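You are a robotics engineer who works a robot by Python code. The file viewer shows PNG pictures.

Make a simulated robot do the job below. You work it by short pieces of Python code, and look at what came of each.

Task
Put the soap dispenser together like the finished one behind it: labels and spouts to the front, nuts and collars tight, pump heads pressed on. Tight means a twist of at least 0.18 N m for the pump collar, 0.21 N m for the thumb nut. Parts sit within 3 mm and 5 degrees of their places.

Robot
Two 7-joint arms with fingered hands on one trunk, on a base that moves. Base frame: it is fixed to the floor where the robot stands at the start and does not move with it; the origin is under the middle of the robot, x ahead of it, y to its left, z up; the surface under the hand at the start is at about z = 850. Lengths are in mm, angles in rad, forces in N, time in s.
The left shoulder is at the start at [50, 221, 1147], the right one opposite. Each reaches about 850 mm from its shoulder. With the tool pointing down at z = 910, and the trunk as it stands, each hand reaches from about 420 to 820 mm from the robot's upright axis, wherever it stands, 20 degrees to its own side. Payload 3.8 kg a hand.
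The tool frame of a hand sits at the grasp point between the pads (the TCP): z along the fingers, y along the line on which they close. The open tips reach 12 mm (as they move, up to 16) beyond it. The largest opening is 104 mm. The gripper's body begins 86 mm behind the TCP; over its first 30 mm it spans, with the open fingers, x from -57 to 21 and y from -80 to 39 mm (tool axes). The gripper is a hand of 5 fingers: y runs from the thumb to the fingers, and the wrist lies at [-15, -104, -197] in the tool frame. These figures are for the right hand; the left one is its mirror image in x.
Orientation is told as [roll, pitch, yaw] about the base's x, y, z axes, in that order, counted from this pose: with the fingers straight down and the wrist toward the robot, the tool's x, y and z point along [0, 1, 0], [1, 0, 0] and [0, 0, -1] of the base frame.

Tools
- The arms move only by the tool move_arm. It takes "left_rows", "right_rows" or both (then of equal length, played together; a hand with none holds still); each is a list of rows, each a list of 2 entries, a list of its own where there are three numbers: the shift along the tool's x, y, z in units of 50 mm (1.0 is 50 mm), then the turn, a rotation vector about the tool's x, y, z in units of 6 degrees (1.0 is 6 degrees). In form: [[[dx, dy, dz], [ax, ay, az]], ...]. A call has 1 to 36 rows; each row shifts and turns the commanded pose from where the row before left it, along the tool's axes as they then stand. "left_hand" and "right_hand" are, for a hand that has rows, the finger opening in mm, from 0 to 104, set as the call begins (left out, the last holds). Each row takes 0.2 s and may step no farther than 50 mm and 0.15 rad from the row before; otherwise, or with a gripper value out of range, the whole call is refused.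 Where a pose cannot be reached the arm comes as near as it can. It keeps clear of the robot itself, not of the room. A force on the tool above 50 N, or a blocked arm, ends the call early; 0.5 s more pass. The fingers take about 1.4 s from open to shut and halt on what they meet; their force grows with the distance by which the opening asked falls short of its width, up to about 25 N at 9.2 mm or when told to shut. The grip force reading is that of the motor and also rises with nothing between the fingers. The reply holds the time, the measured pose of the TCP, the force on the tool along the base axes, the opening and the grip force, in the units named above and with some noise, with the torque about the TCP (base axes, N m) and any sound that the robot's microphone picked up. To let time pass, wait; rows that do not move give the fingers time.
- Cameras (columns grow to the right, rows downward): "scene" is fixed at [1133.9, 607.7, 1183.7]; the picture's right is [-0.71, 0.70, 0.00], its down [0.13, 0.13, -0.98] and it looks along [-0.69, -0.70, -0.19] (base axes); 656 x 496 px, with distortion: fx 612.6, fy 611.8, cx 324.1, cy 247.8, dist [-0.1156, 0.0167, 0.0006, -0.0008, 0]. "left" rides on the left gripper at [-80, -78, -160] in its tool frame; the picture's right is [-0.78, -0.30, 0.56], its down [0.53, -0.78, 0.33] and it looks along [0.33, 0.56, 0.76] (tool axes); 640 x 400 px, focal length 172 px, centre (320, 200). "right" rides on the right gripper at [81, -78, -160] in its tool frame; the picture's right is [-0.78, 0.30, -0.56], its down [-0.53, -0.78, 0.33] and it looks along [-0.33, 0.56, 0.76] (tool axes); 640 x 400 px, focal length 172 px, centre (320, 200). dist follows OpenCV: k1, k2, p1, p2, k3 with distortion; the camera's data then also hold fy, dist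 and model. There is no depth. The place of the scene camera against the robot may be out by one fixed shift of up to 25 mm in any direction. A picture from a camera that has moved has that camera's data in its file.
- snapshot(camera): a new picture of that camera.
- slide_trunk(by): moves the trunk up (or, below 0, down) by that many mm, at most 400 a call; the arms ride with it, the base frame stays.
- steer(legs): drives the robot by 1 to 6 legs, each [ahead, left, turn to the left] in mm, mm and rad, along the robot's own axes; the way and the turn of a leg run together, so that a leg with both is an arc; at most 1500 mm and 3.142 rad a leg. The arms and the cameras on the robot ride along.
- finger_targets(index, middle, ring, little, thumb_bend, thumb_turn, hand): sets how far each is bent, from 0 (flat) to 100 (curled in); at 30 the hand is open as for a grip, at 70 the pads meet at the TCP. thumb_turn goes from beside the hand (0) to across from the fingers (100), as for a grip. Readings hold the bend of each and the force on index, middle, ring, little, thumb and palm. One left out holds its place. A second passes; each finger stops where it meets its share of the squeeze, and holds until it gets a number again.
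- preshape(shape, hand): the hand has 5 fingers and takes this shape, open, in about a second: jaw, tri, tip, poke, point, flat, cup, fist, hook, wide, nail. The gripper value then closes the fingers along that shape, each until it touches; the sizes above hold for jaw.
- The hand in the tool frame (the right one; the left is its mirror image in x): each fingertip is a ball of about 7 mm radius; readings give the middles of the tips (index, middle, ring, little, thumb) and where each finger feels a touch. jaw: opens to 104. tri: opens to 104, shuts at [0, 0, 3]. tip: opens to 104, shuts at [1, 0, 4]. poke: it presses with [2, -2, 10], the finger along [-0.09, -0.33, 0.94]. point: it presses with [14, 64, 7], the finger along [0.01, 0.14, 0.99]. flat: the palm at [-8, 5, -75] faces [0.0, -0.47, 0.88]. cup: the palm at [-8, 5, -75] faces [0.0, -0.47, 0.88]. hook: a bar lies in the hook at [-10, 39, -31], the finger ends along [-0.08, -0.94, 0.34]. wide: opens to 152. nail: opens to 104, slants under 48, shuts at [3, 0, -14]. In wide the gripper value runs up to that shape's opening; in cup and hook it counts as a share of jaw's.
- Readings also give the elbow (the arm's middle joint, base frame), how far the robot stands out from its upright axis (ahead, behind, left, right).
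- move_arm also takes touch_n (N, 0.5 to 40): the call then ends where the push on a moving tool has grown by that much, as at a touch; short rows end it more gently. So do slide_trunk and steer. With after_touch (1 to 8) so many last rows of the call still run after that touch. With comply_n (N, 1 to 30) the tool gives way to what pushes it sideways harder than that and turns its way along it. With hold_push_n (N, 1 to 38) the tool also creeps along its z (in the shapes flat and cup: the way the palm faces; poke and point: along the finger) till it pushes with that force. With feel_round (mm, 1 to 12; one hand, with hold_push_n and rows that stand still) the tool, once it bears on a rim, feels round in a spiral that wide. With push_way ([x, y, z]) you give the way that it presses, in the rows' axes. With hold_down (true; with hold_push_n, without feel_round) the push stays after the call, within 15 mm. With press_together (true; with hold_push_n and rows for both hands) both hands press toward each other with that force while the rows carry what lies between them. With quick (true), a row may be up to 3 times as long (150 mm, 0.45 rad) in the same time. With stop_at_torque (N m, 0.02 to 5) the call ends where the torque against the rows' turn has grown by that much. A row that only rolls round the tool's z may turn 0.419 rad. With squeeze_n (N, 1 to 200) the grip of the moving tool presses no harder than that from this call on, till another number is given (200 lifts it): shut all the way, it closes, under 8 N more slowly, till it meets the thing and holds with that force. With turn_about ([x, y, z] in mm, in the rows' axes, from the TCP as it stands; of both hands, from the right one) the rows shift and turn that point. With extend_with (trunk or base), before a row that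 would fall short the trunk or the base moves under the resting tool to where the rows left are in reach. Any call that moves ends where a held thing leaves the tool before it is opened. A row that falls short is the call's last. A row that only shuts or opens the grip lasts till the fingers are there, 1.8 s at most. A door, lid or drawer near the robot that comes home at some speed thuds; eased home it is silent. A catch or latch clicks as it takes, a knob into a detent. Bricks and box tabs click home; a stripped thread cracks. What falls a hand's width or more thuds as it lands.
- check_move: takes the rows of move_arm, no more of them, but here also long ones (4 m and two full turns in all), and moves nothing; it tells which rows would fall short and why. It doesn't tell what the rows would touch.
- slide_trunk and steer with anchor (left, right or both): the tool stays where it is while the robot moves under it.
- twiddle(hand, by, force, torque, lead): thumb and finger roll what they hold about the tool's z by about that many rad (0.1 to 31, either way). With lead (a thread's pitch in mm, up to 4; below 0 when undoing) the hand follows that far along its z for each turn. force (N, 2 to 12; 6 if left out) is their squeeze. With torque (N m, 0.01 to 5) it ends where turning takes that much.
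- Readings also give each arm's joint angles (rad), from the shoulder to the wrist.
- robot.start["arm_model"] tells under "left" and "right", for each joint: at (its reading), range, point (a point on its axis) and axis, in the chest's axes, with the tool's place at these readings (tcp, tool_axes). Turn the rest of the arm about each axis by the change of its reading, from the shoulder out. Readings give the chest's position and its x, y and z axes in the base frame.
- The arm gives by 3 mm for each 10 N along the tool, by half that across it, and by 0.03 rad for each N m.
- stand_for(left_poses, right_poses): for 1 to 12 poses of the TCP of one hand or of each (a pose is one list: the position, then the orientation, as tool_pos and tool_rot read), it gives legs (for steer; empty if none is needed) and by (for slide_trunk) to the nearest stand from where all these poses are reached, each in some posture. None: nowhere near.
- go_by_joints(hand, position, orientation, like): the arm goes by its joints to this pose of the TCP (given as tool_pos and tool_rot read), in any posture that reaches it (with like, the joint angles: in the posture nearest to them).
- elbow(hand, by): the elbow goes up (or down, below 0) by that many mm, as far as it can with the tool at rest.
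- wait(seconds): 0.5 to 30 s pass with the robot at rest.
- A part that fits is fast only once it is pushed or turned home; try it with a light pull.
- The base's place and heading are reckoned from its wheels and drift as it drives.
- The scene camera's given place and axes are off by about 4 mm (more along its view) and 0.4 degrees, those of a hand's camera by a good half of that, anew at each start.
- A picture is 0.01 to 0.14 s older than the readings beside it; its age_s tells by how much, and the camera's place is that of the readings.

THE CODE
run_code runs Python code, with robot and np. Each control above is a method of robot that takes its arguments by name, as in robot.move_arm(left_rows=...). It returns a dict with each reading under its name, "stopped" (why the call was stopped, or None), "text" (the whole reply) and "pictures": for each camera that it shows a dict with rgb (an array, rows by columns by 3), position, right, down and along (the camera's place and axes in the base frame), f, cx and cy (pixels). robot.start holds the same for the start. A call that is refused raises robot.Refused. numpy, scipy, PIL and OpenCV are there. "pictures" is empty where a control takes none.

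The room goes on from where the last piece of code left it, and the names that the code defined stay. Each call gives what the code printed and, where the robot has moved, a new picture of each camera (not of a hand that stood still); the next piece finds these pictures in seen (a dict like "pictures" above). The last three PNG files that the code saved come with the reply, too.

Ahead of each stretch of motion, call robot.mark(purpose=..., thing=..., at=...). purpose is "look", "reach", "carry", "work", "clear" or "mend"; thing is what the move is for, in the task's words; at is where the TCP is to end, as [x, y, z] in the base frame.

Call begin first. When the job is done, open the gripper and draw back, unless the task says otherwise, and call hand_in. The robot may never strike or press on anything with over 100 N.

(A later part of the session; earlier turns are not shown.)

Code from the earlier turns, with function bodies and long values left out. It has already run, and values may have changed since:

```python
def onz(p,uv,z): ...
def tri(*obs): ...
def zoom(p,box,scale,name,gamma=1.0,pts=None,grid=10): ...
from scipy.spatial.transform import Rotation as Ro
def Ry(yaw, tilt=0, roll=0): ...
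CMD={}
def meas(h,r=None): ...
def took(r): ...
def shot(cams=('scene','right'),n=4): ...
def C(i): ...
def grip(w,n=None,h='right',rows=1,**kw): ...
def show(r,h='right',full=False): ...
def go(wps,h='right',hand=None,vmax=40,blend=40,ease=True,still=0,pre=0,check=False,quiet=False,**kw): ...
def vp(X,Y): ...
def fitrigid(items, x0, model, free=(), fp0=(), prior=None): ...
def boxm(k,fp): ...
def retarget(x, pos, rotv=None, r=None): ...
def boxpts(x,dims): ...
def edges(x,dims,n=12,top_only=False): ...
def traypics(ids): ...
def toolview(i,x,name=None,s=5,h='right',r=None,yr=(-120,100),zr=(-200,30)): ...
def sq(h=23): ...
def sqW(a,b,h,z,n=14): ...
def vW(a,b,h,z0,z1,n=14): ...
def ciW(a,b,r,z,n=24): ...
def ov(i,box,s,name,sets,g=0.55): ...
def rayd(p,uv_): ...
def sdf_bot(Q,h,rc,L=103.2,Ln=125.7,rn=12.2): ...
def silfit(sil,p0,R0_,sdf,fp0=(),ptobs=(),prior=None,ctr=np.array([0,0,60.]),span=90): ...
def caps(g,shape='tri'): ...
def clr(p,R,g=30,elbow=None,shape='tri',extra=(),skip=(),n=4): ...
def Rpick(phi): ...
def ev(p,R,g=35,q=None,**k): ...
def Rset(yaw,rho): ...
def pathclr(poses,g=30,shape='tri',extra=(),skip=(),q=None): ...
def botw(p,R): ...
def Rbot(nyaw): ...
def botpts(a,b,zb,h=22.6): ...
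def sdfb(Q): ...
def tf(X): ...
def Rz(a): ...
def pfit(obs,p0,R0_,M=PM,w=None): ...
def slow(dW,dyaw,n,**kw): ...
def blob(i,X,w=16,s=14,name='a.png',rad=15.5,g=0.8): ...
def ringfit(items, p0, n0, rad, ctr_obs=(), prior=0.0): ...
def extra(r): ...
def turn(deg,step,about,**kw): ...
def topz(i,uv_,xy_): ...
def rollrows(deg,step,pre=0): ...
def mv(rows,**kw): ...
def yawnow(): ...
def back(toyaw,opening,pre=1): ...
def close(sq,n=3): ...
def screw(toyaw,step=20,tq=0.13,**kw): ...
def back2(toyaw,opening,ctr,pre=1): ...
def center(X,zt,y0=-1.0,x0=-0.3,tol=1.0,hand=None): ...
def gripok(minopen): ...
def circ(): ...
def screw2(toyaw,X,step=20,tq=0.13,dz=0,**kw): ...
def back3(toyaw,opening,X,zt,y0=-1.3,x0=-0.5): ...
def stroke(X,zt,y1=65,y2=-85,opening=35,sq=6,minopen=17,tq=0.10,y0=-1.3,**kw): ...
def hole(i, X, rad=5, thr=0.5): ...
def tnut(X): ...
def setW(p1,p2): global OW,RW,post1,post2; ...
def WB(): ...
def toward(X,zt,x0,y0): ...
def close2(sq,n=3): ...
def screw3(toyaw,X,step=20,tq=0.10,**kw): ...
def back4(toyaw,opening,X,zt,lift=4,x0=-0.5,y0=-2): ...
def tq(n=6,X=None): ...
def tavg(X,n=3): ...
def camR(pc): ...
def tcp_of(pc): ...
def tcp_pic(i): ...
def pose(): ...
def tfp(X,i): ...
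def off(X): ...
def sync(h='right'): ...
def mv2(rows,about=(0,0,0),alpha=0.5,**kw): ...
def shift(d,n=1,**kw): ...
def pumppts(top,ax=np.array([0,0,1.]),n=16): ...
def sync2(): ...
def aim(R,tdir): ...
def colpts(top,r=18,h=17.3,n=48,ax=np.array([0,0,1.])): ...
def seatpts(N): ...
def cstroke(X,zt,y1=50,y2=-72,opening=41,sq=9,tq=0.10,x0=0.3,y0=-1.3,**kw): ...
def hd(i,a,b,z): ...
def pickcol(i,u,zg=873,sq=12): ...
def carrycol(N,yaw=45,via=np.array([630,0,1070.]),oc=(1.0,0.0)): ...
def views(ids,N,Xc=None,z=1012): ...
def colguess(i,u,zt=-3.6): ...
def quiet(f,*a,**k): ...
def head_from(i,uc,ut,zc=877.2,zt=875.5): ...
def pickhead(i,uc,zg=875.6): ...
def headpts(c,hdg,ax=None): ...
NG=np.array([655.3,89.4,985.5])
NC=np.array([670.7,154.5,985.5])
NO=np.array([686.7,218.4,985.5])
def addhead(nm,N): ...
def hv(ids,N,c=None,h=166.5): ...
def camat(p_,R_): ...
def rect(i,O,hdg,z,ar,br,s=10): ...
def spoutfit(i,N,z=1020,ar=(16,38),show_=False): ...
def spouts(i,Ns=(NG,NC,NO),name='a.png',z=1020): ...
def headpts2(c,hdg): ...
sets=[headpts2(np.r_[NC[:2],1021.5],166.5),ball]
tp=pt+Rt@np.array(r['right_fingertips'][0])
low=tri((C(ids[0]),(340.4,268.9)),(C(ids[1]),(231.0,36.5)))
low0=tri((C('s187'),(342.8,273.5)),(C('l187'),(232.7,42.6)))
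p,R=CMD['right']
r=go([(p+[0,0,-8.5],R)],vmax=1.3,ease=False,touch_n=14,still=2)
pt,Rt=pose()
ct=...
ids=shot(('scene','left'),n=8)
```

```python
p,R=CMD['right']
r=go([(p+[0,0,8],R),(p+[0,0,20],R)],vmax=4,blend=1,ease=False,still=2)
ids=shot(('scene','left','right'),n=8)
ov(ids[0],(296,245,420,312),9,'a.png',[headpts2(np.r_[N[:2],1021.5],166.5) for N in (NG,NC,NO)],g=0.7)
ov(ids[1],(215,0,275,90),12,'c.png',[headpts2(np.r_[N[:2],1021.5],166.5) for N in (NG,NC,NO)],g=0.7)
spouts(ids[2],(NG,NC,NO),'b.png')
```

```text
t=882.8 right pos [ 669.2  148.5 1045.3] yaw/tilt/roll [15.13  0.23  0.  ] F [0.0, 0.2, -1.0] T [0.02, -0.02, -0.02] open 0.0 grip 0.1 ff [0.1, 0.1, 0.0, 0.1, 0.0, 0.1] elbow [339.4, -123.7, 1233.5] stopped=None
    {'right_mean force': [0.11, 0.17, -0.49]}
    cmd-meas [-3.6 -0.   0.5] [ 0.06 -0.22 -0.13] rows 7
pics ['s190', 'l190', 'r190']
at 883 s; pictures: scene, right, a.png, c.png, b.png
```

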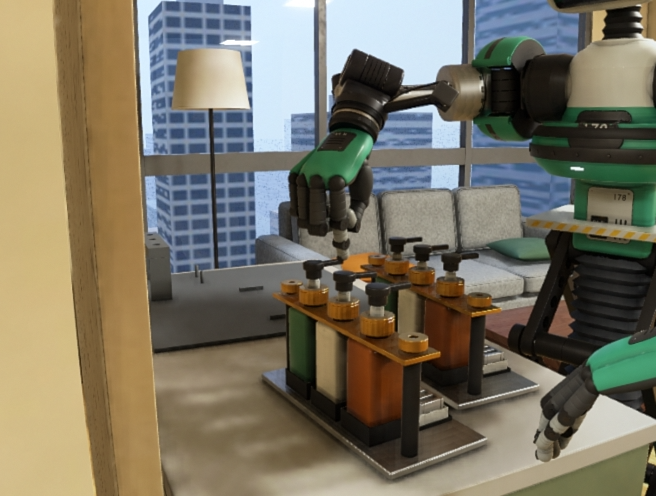

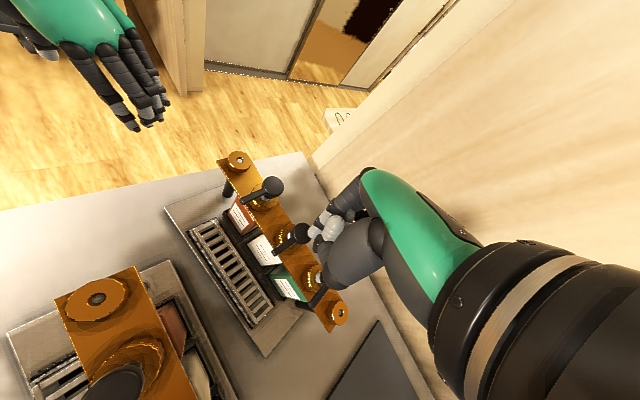

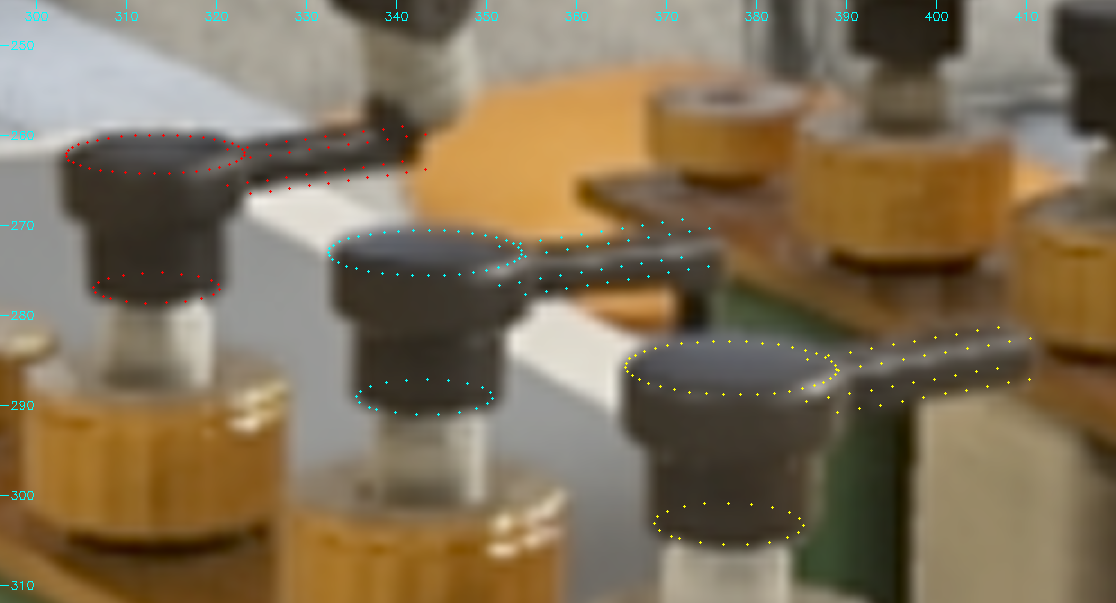

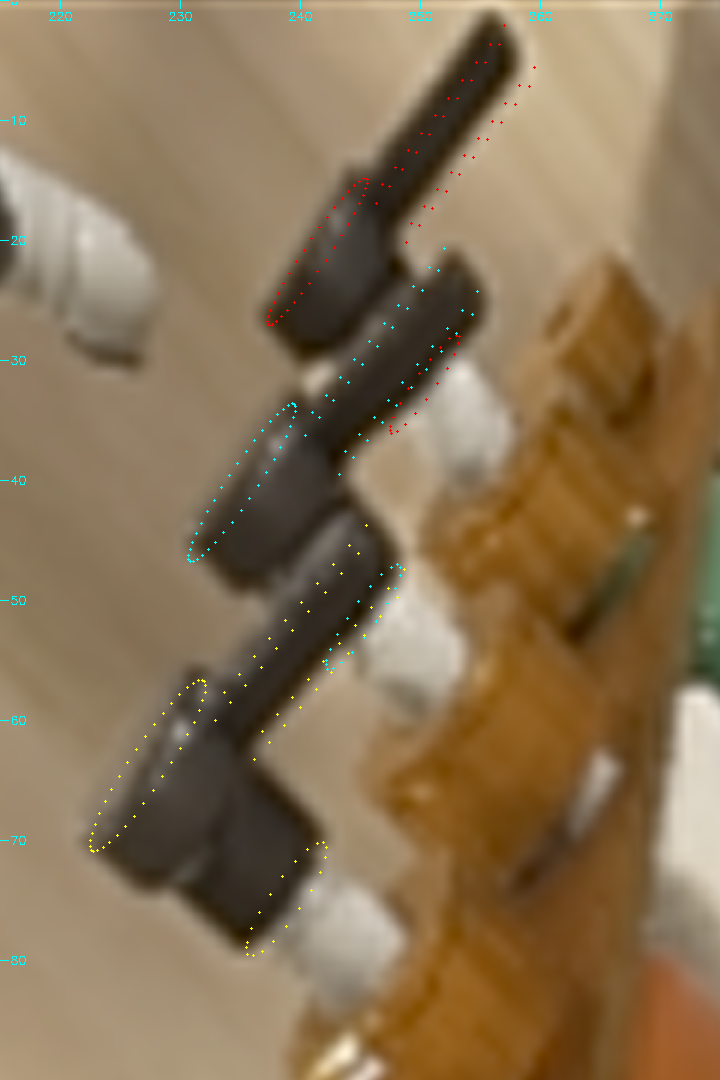

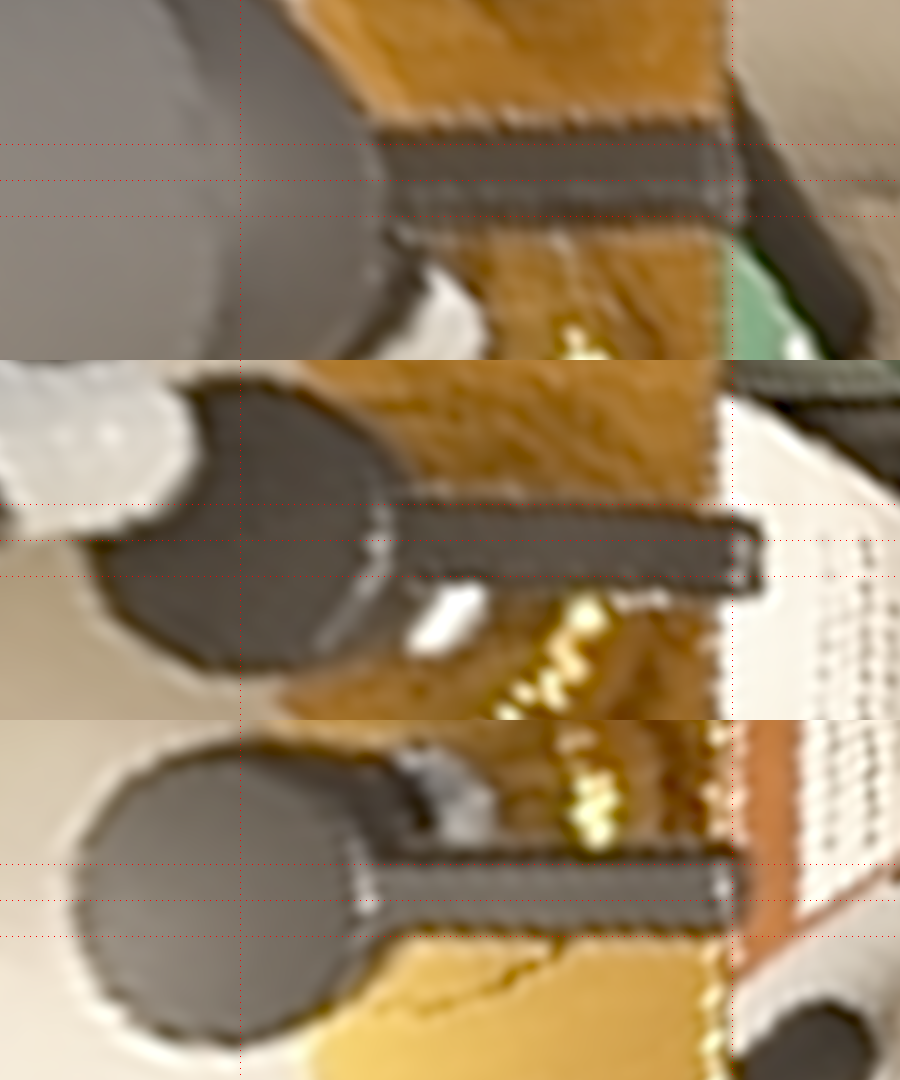

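```python
robot.mark(purpose='mend',thing='pump head (spout to the front)',at=[float(NC[0]),float(NC[1]),1019.5])
p,R=CMD['right']; pm=(pose()[0]+meas('right')[0])/2
Rg=Ry(39)
r=go([(p+np.r_[NC[:2]-pm[:2],8],Rg)],vmax=20)
r=took(robot.preshape(shape='tri',hand='right'))
r=grip(35,11,rows=1)
ids=shot(('scene','right')); i=ids[1]
print(tcp_pic(i)[0])
ov(i,(255,200,345,275),10,'b.png',headpts(np.r_[NC[:2],1021.5],166.5),g=0.8)
```

```text
t=884.4 right pos [ 671.3  154.4 1052.9] yaw/tilt/roll [39.08 -0.11  0.06] F [-0.4, -0.1, -0.1] T [0.01, 0.0, 0.02] open 0.0 grip 0.1 ff [0.0, 0.0, 0.0, 0.0, 0.1, 0.0] elbow [337.8, -123.1, 1228.0] stopped=None
    cmd-meas [-3.8 -0.6  0.9] [-0.12  0.05 -0.08] rows 6
t=887.3 right pos [ 671.2  154.4 1052.9] yaw/tilt/roll [39.02  0.06  0.06] F [-0.1, 0.5, -0.3] T [0.0, 0.0, 0.02] open 35.1 grip 0.1 ff [0.0, 0.0, 0.1, 0.0, 0.0, 0.1] elbow [337.8, -123.1, 1228.0] stopped=None
    {'right_mean force': [-0.08, 0.0, 0.23]}
    tips [[8.6, 24.1, 4.2], [-9.4, 23.9, 3.8], [-25.1, -7.4, -55.4], [-36.5, -8.2, -62.2], [0.0, -25.0, 2.8]] q [1.489, 0.562, -1.384, 1.328, 1.388, -1.016, 0.08] chest [39.0, 227.7, 1256.1]
pics ['s191', 'r191']
[ 671.61  153.96 1054.92]
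at 887 s; pictures: scene, right, b.png
```

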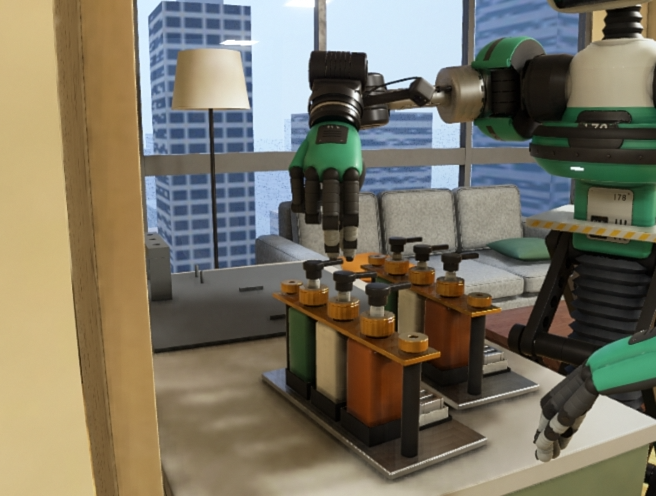

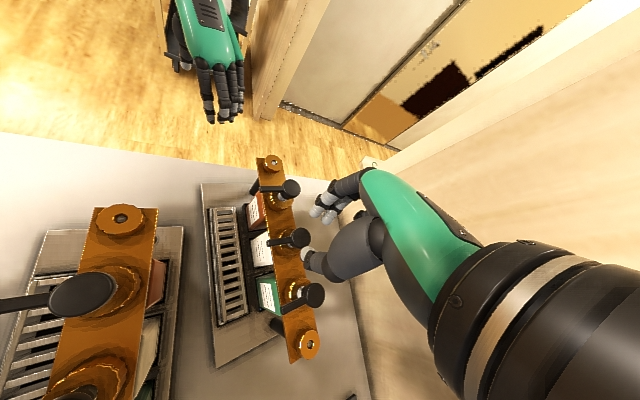

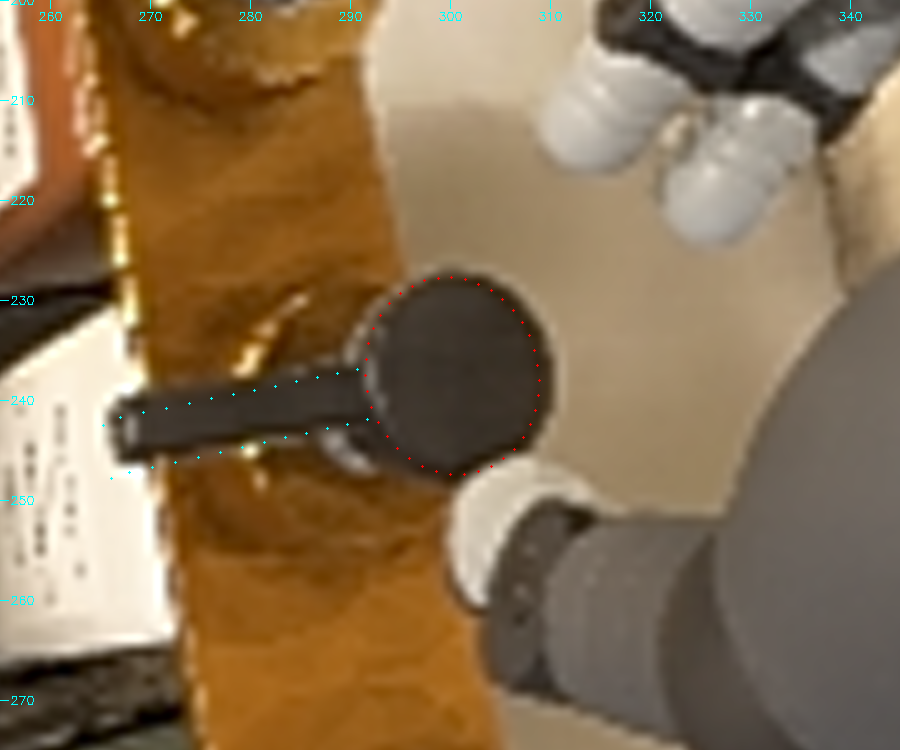

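```python
X=onz(C(i),(301.2,237.3),1021.4); o=tfp(X,i); print(X,o)
p,R=CMD['right']; z=(tcp_pic(i)[0][2]+meas('right')[0][2])/2
d=R@np.array([o[0]-0.2,o[1]+0.3,0]); d[2]=1019.7-z; d[1]-=1.0; print(d)
r=go([(p+[d[0],d[1],-8],R),(p+d,R)],vmax=10,blend=3,touch_n=3)
ids=shot(('right',)); i=ids[0]; print(tcp_pic(i)[0])
ov(i,(265,200,345,265),11,'b.png',headpts(X,166.5),g=0.8)
```

```text
[ 671.76  154.13 1021.4 ] [ 0.1  0.2 33.5]
[  0.45  -0.76 -34.21]
t=889.1 right pos [ 670.1  155.5 1020.5] yaw/tilt/roll [39.02  0.11  0.06] F [0.2, 0.3, -0.6] T [-0.04, -0.02, 0.0] open 36.1 grip 0.0 ff [0.1, 0.0, 0.0, 0.1, 0.0, 0.0] elbow [337.3, -122.2, 1214.7] stopped=None
    cmd-meas [-2.1 -2.4 -0.9] [ 0.03 -0.13 -0.02] rows 6
pics ['r192']
[ 669.86  153.99 1019.21]
at 889 s; pictures: scene, right, b.png
```

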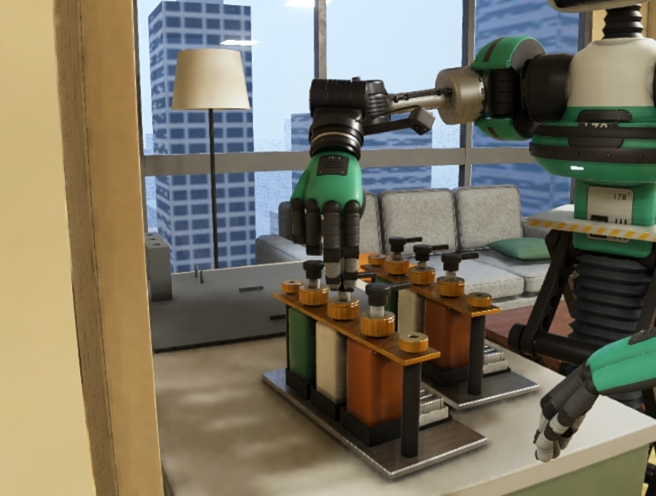

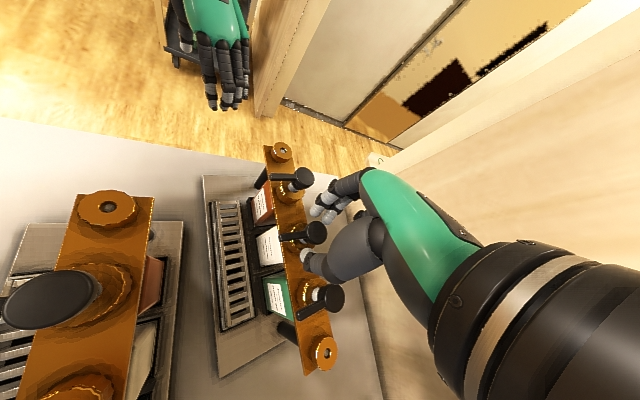

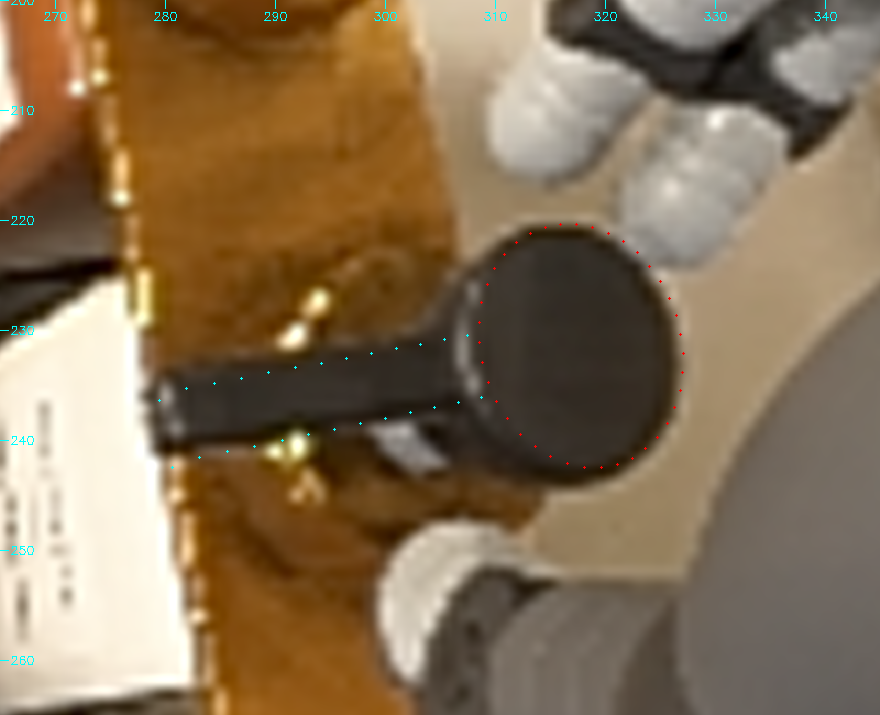

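```python
r=grip(14.5,11,rows=5)
ids=shot(('scene','left','right'),n=8)
allh=[headpts2(np.r_[N[:2],1021.5],166.5) for N in (NG,NC,NO)]
ov(ids[0],(316,250,396,305),13,'a.png',allh,g=0.7)
ov(ids[1],(220,5,265,65),15,'c.png',allh,g=0.7)
spouts(ids[2],(NC,),'b.png')
```

```text
t=891.4 right pos [ 670.1  155.4 1020.7] yaw/tilt/roll [39.02  0.06  0.06] F [0.2, 0.6, 0.1] T [-0.04, -0.01, 0.0] open 21.1 grip 10.4 ff [4.1, 3.7, 0.0, 0.0, 7.7, 0.0] elbow [338.8, -123.4, 1214.3] stopped=None
    {'right_mean force': [0.08, 0.2, 0.17], 'right_touch': [[6.5, 12.2, 4.2], [-6.5, 11.2, 4.3], None, None, [-0.1, -13.5, 2.7]]}
    tips [[8.1, 15.4, 3.7], [-8.8, 15.6, 3.7], [-24.6, -6.0, -65.0], [-36.8, -6.0, -70.2], [-0.5, -18.0, 3.4]] q [1.447, 0.564, -1.424, 1.325, 1.368, -0.946, 0.082] chest [38.8, 228.0, 1257.0]
pics ['s193', 'l193', 'r193']
at 891 s; pictures: scene, right, a.png, c.png, b.png
```

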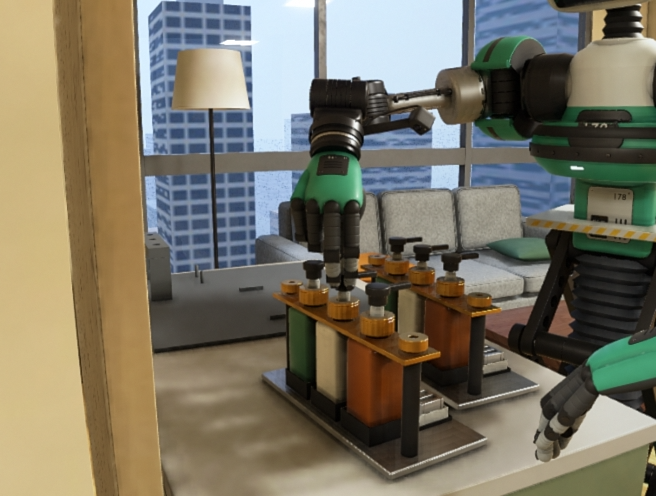

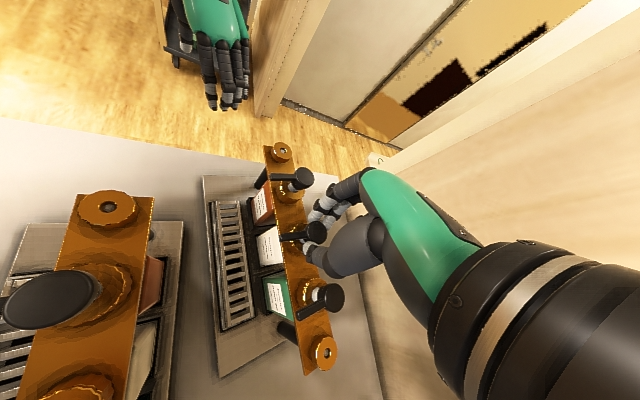

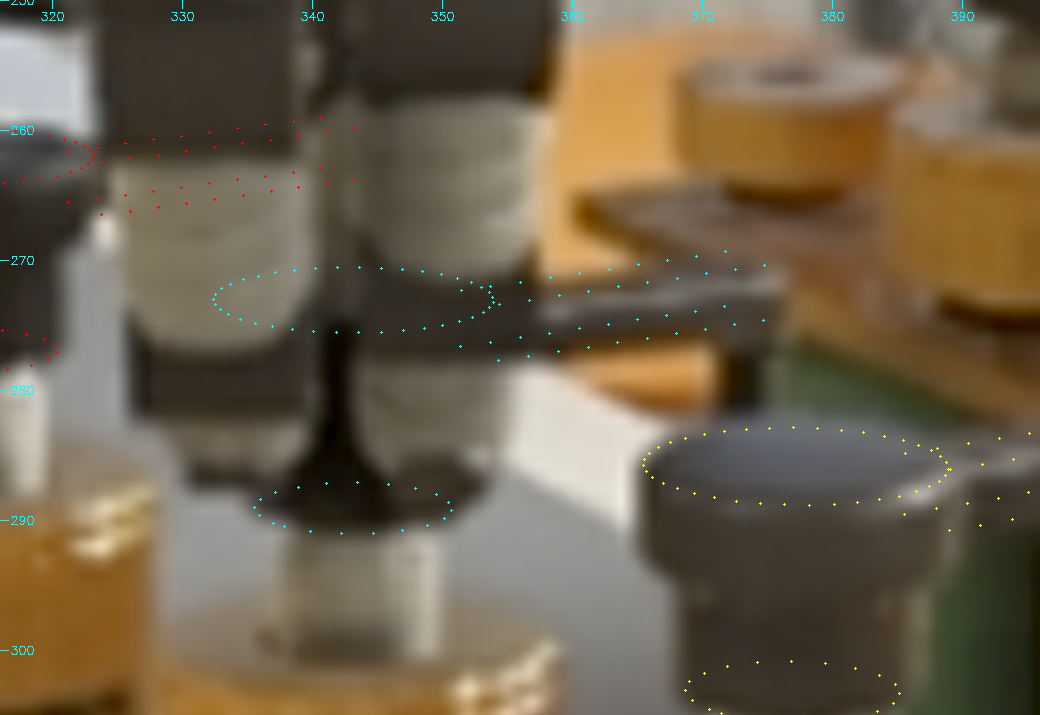

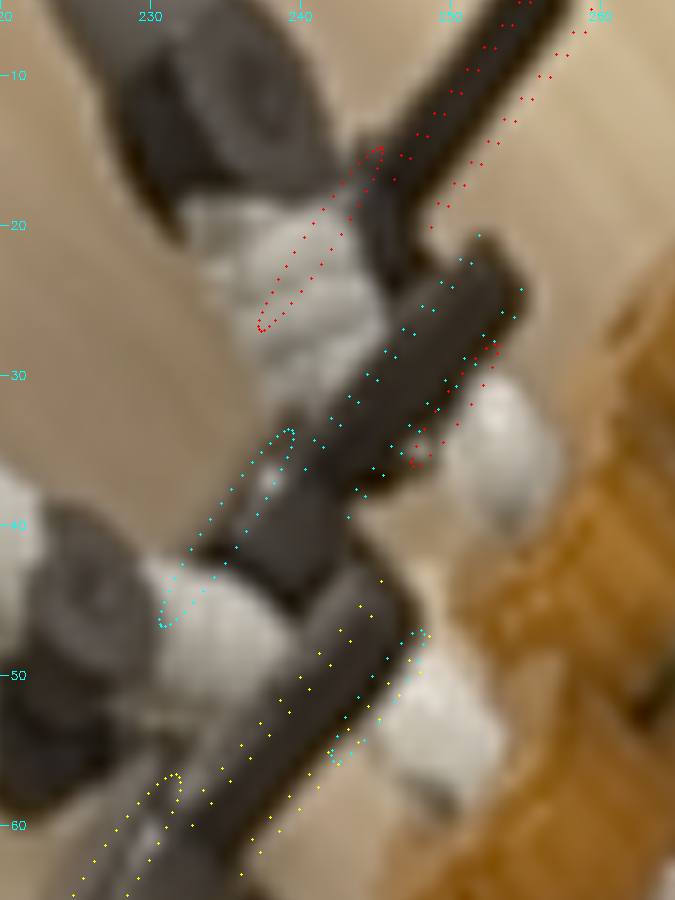

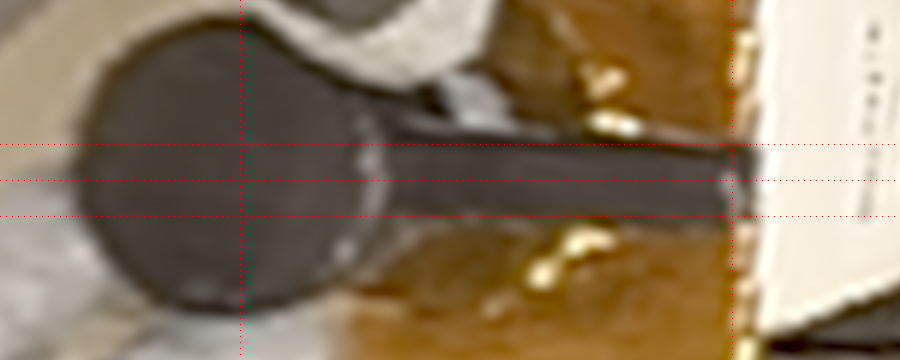

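```python
p,R=CMD['right']
Q=Ro.from_rotvec(np.radians(2.5)*np.array([0.233,0.972,0])).as_matrix()@Ro.from_euler('z',2.8,degrees=True).as_matrix()
piv=p+[0,0,-9]
r=go([(piv+Q@(p-piv),Q@R)],vmax=2,ease=True,still=2,stop_at_torque=0.13)
ids=shot(('scene','left','right'),n=8)
ov(ids[0],(316,250,396,305),13,'a.png',allh,g=0.7)
ov(ids[1],(220,5,265,65),15,'c.png',allh,g=0.7)
spouts(ids[2],(NC,),'b.png')
```

```text
t=893.0 right pos [ 669.9  153.6 1020.4] yaw/tilt/roll [41.94  1.09  2.18] F [0.4, 1.2, 2.5] T [-0.02, -0.01, -0.03] open 20.8 grip 11.3 ff [5.0, 4.7, 0.0, 0.0, 8.9, 0.0] elbow [340.4, -120.3, 1215.8] stopped=None
    {'right_mean force': [-0.02, 0.13, 1.09]}
    cmd-meas [-1.6 -0.6 -0.8] [-0.31  0.17 -0.11] rows 4
pics ['s194', 'l194', 'r194']
at 893 s; pictures: scene, a.png, c.png, b.png
```

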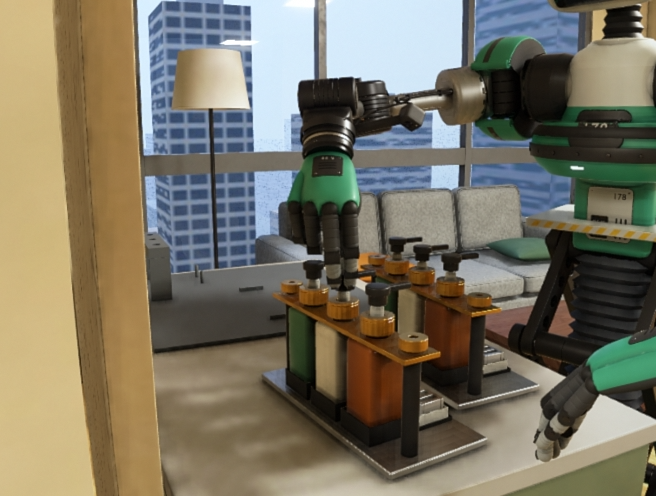

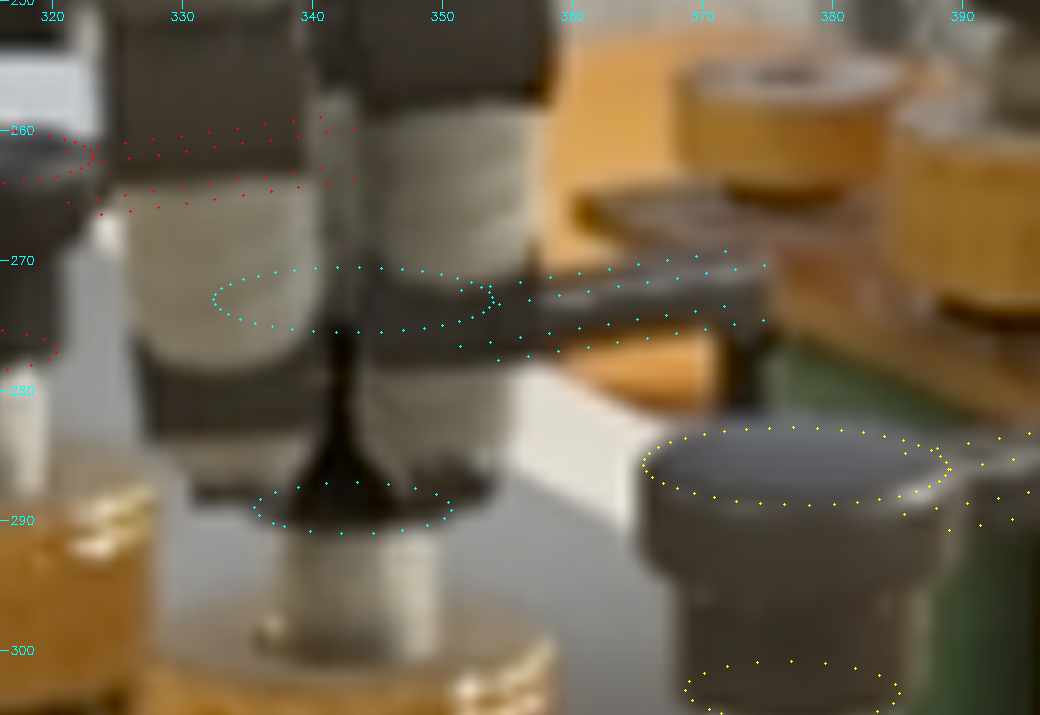

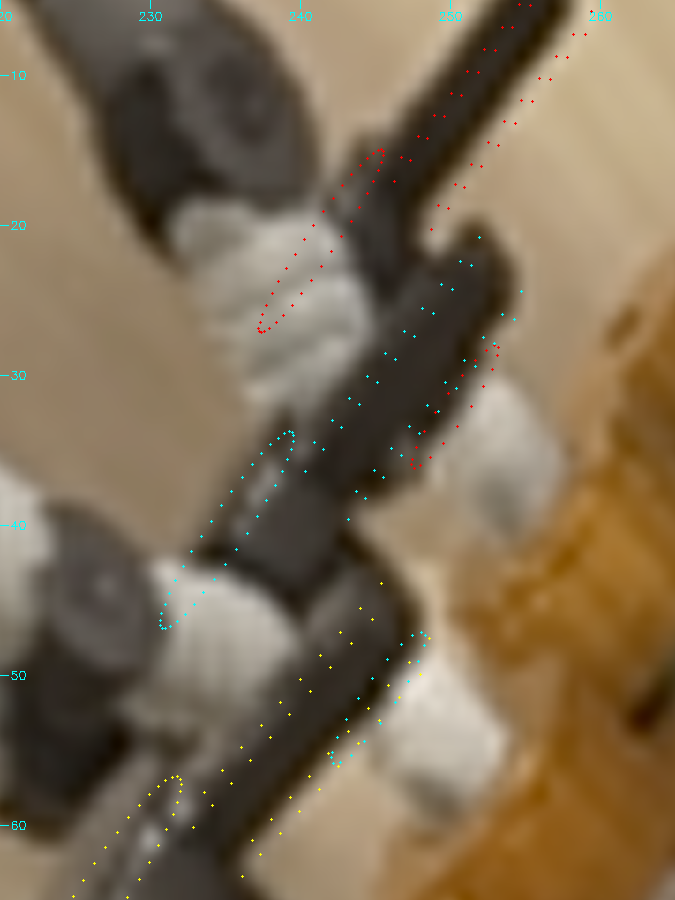

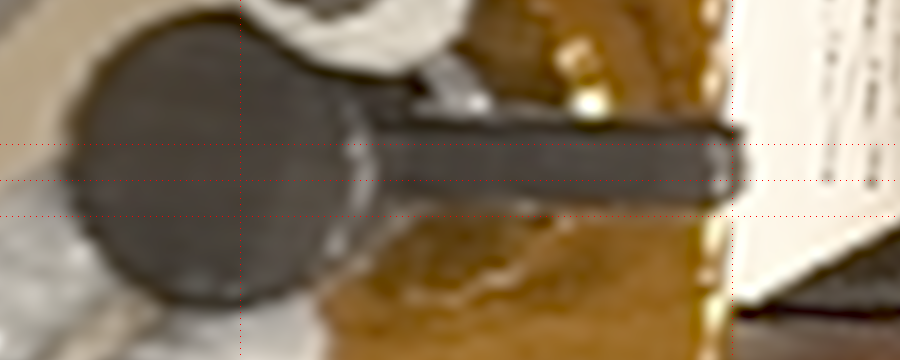

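```python
pe=np.array([600,-70,1085.])
robot.mark(purpose='clear',thing='pump head',at=[float(v) for v in pe])
r=grip(32,10,rows=3)
ids=shot(('scene','left','right'),n=8)
ov(ids[0],(316,250,396,305),13,'a.png',allh,g=0.7)
ov(ids[1],(220,5,265,65),15,'c.png',allh,g=0.7)
spouts(ids[2],(NG,NC,NO),'b.png')
```

```text
t=894.9 right pos [ 670.9  153.8 1019.4] yaw/tilt/roll [41.94  1.66  2.06] F [-0.4, -0.4, 0.0] T [-0.01, 0.0, 0.04] open 32.6 grip 0.1 ff [0.1, 0.0, 0.0, 0.0, 0.0, 0.0] elbow [340.8, -116.9, 1213.1] stopped=None
    {'right_mean force': [0.15, 0.09, 0.72]}
    tips [[9.2, 22.8, 4.7], [-8.6, 23.1, 3.8], [-24.9, -6.8, -56.0], [-36.6, -7.4, -62.8], [0.2, -23.1, 2.3]] q [1.438, 0.534, -1.398, 1.248, 1.459, -0.984, -0.038] chest [38.8, 228.0, 1257.0]
pics ['s195', 'l195', 'r195']
at 895 s; pictures: scene, right, a.png, c.png, b.png
```

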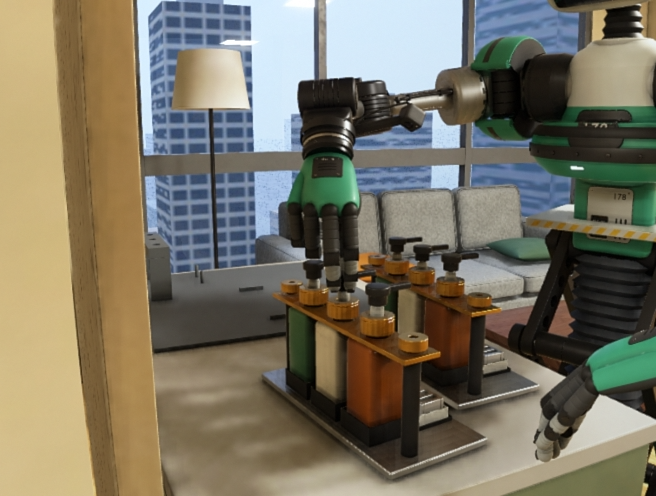

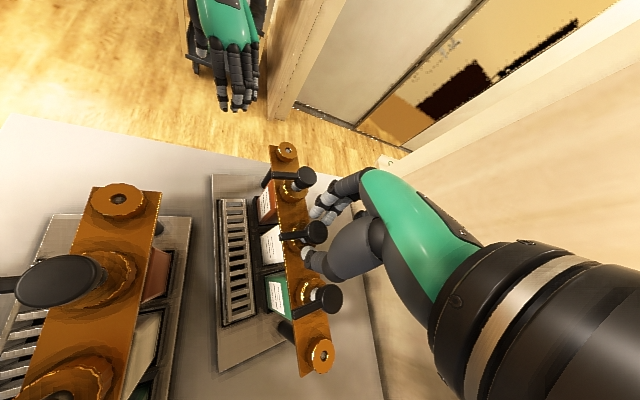

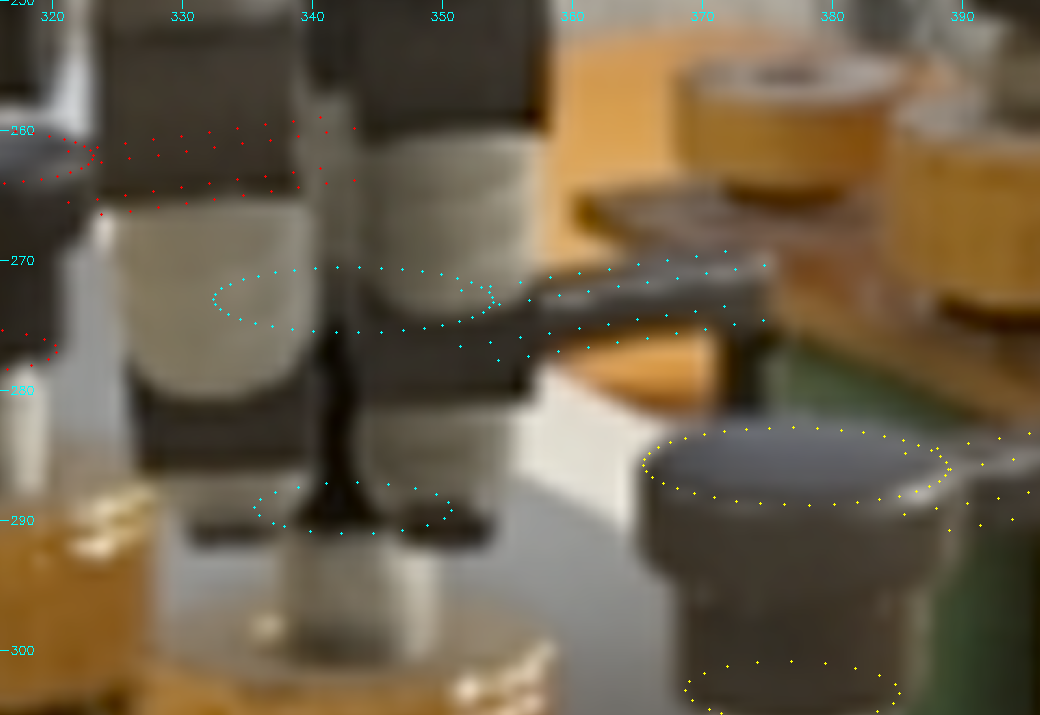

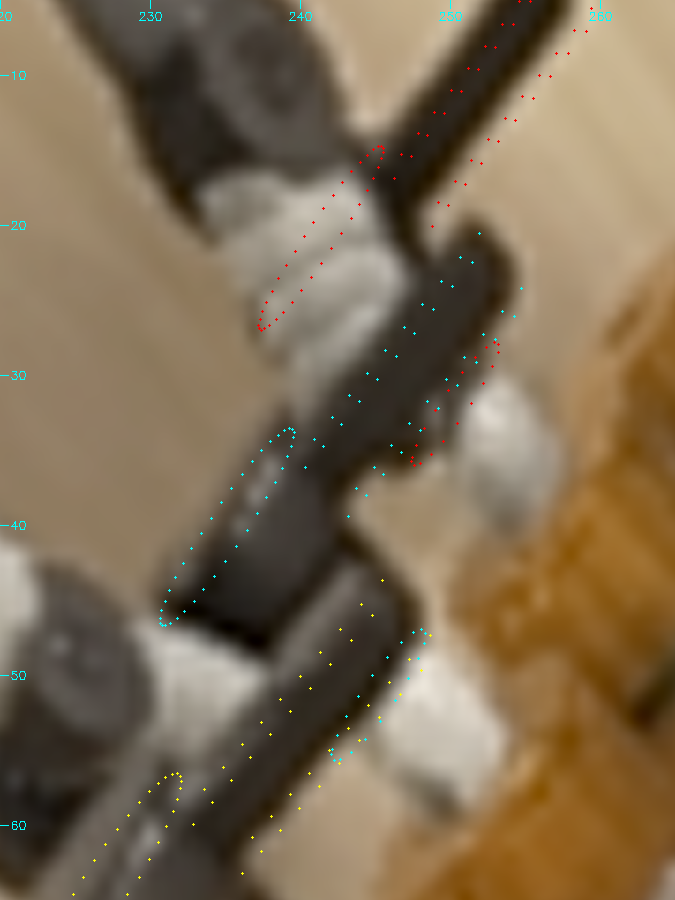

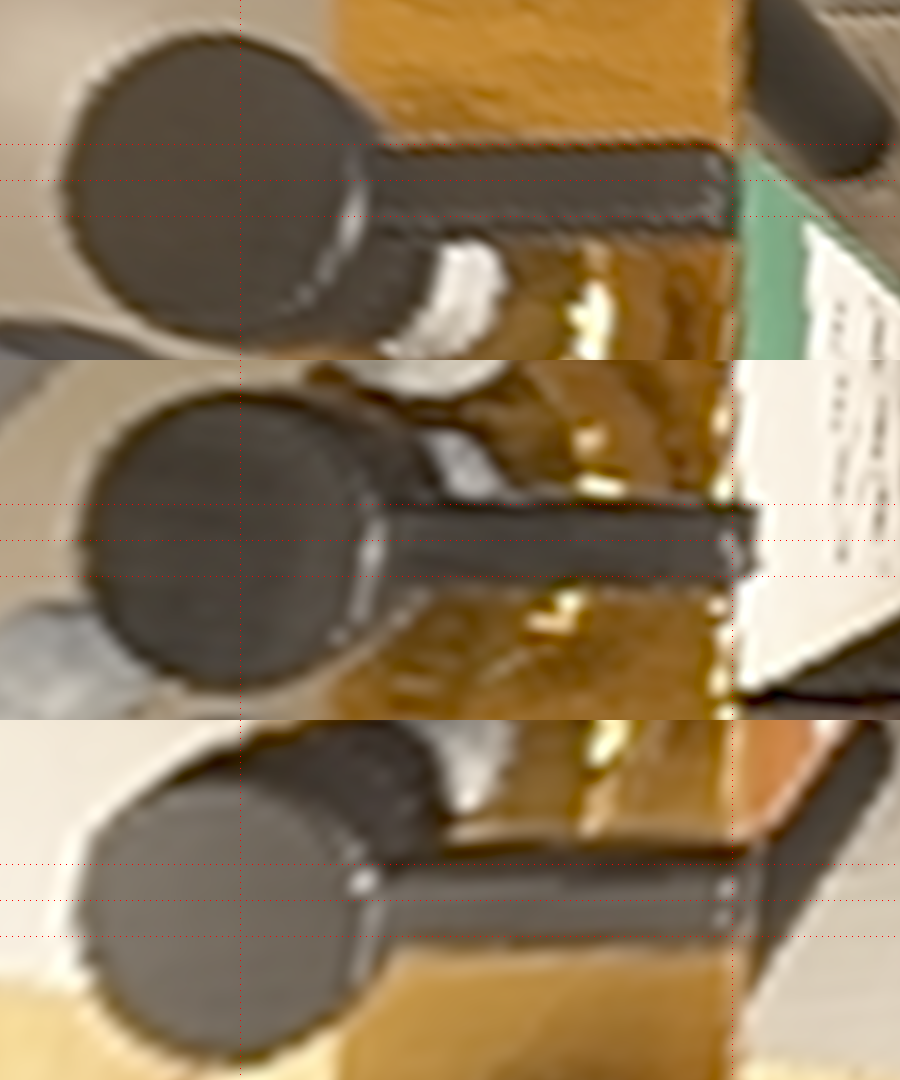

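```python
p,R=CMD['right']
r=go([(p+[0.5,0,46],R)],vmax=22)
r=go([(np.array([640,50,1082.]),Ry(28)),(pe,Ry(15))],hand=80,vmax=35,blend=50,still=2)
print(extra(r))
r=took(robot.wait(seconds=1.0))
ids=shot(('scene','right','left'),n=8); i=ids[1]
spouts(i,(NG,NC,NO),'a.png')
ov(ids[0],(296,245,420,312),9,'b.png',allh,g=0.7)
zoom(C(ids[0]),(255,220,555,490),4,'c.png',gamma=0.8)
```

```text
t=896.1 right pos [ 670.9  153.5 1064.1] yaw/tilt/roll [41.71  1.55  2.18] F [-0.4, 0.8, -0.4] T [0.0, -0.02, 0.0] open 32.6 grip 0.2 ff [0.1, 0.0, 0.0, 0.1, 0.0, 0.0] elbow [341.5, -115.0, 1230.3] stopped=None
    cmd-meas [-2.1 -0.5  1.5] [-0.01 -0.17  0.12] rows 4
t=898.5 right pos [ 603.1  -69.6 1084.4] yaw/tilt/roll [15.24 -0.06  0.17] F [-1.1, 0.5, 0.0] T [0.0, -0.02, 0.01] open 77.8 grip 0.1 ff [0.1, 0.1, 0.0, 0.0, 0.0, 0.0] elbow [210.5, -255.9, 1249.9] stopped=None
    {'right_mean force': [0.41, -0.21, -0.25]}
    cmd-meas [-3.1 -0.4  0.6] [-0.18  0.01 -0.24] rows 11
["right joints allow a turn about the tool's z of: [2.967, -1.92]"]
pics ['s196', 'r196', 'l196']
at 899 s; pictures: scene, right, a.png, b.png, c.png
```

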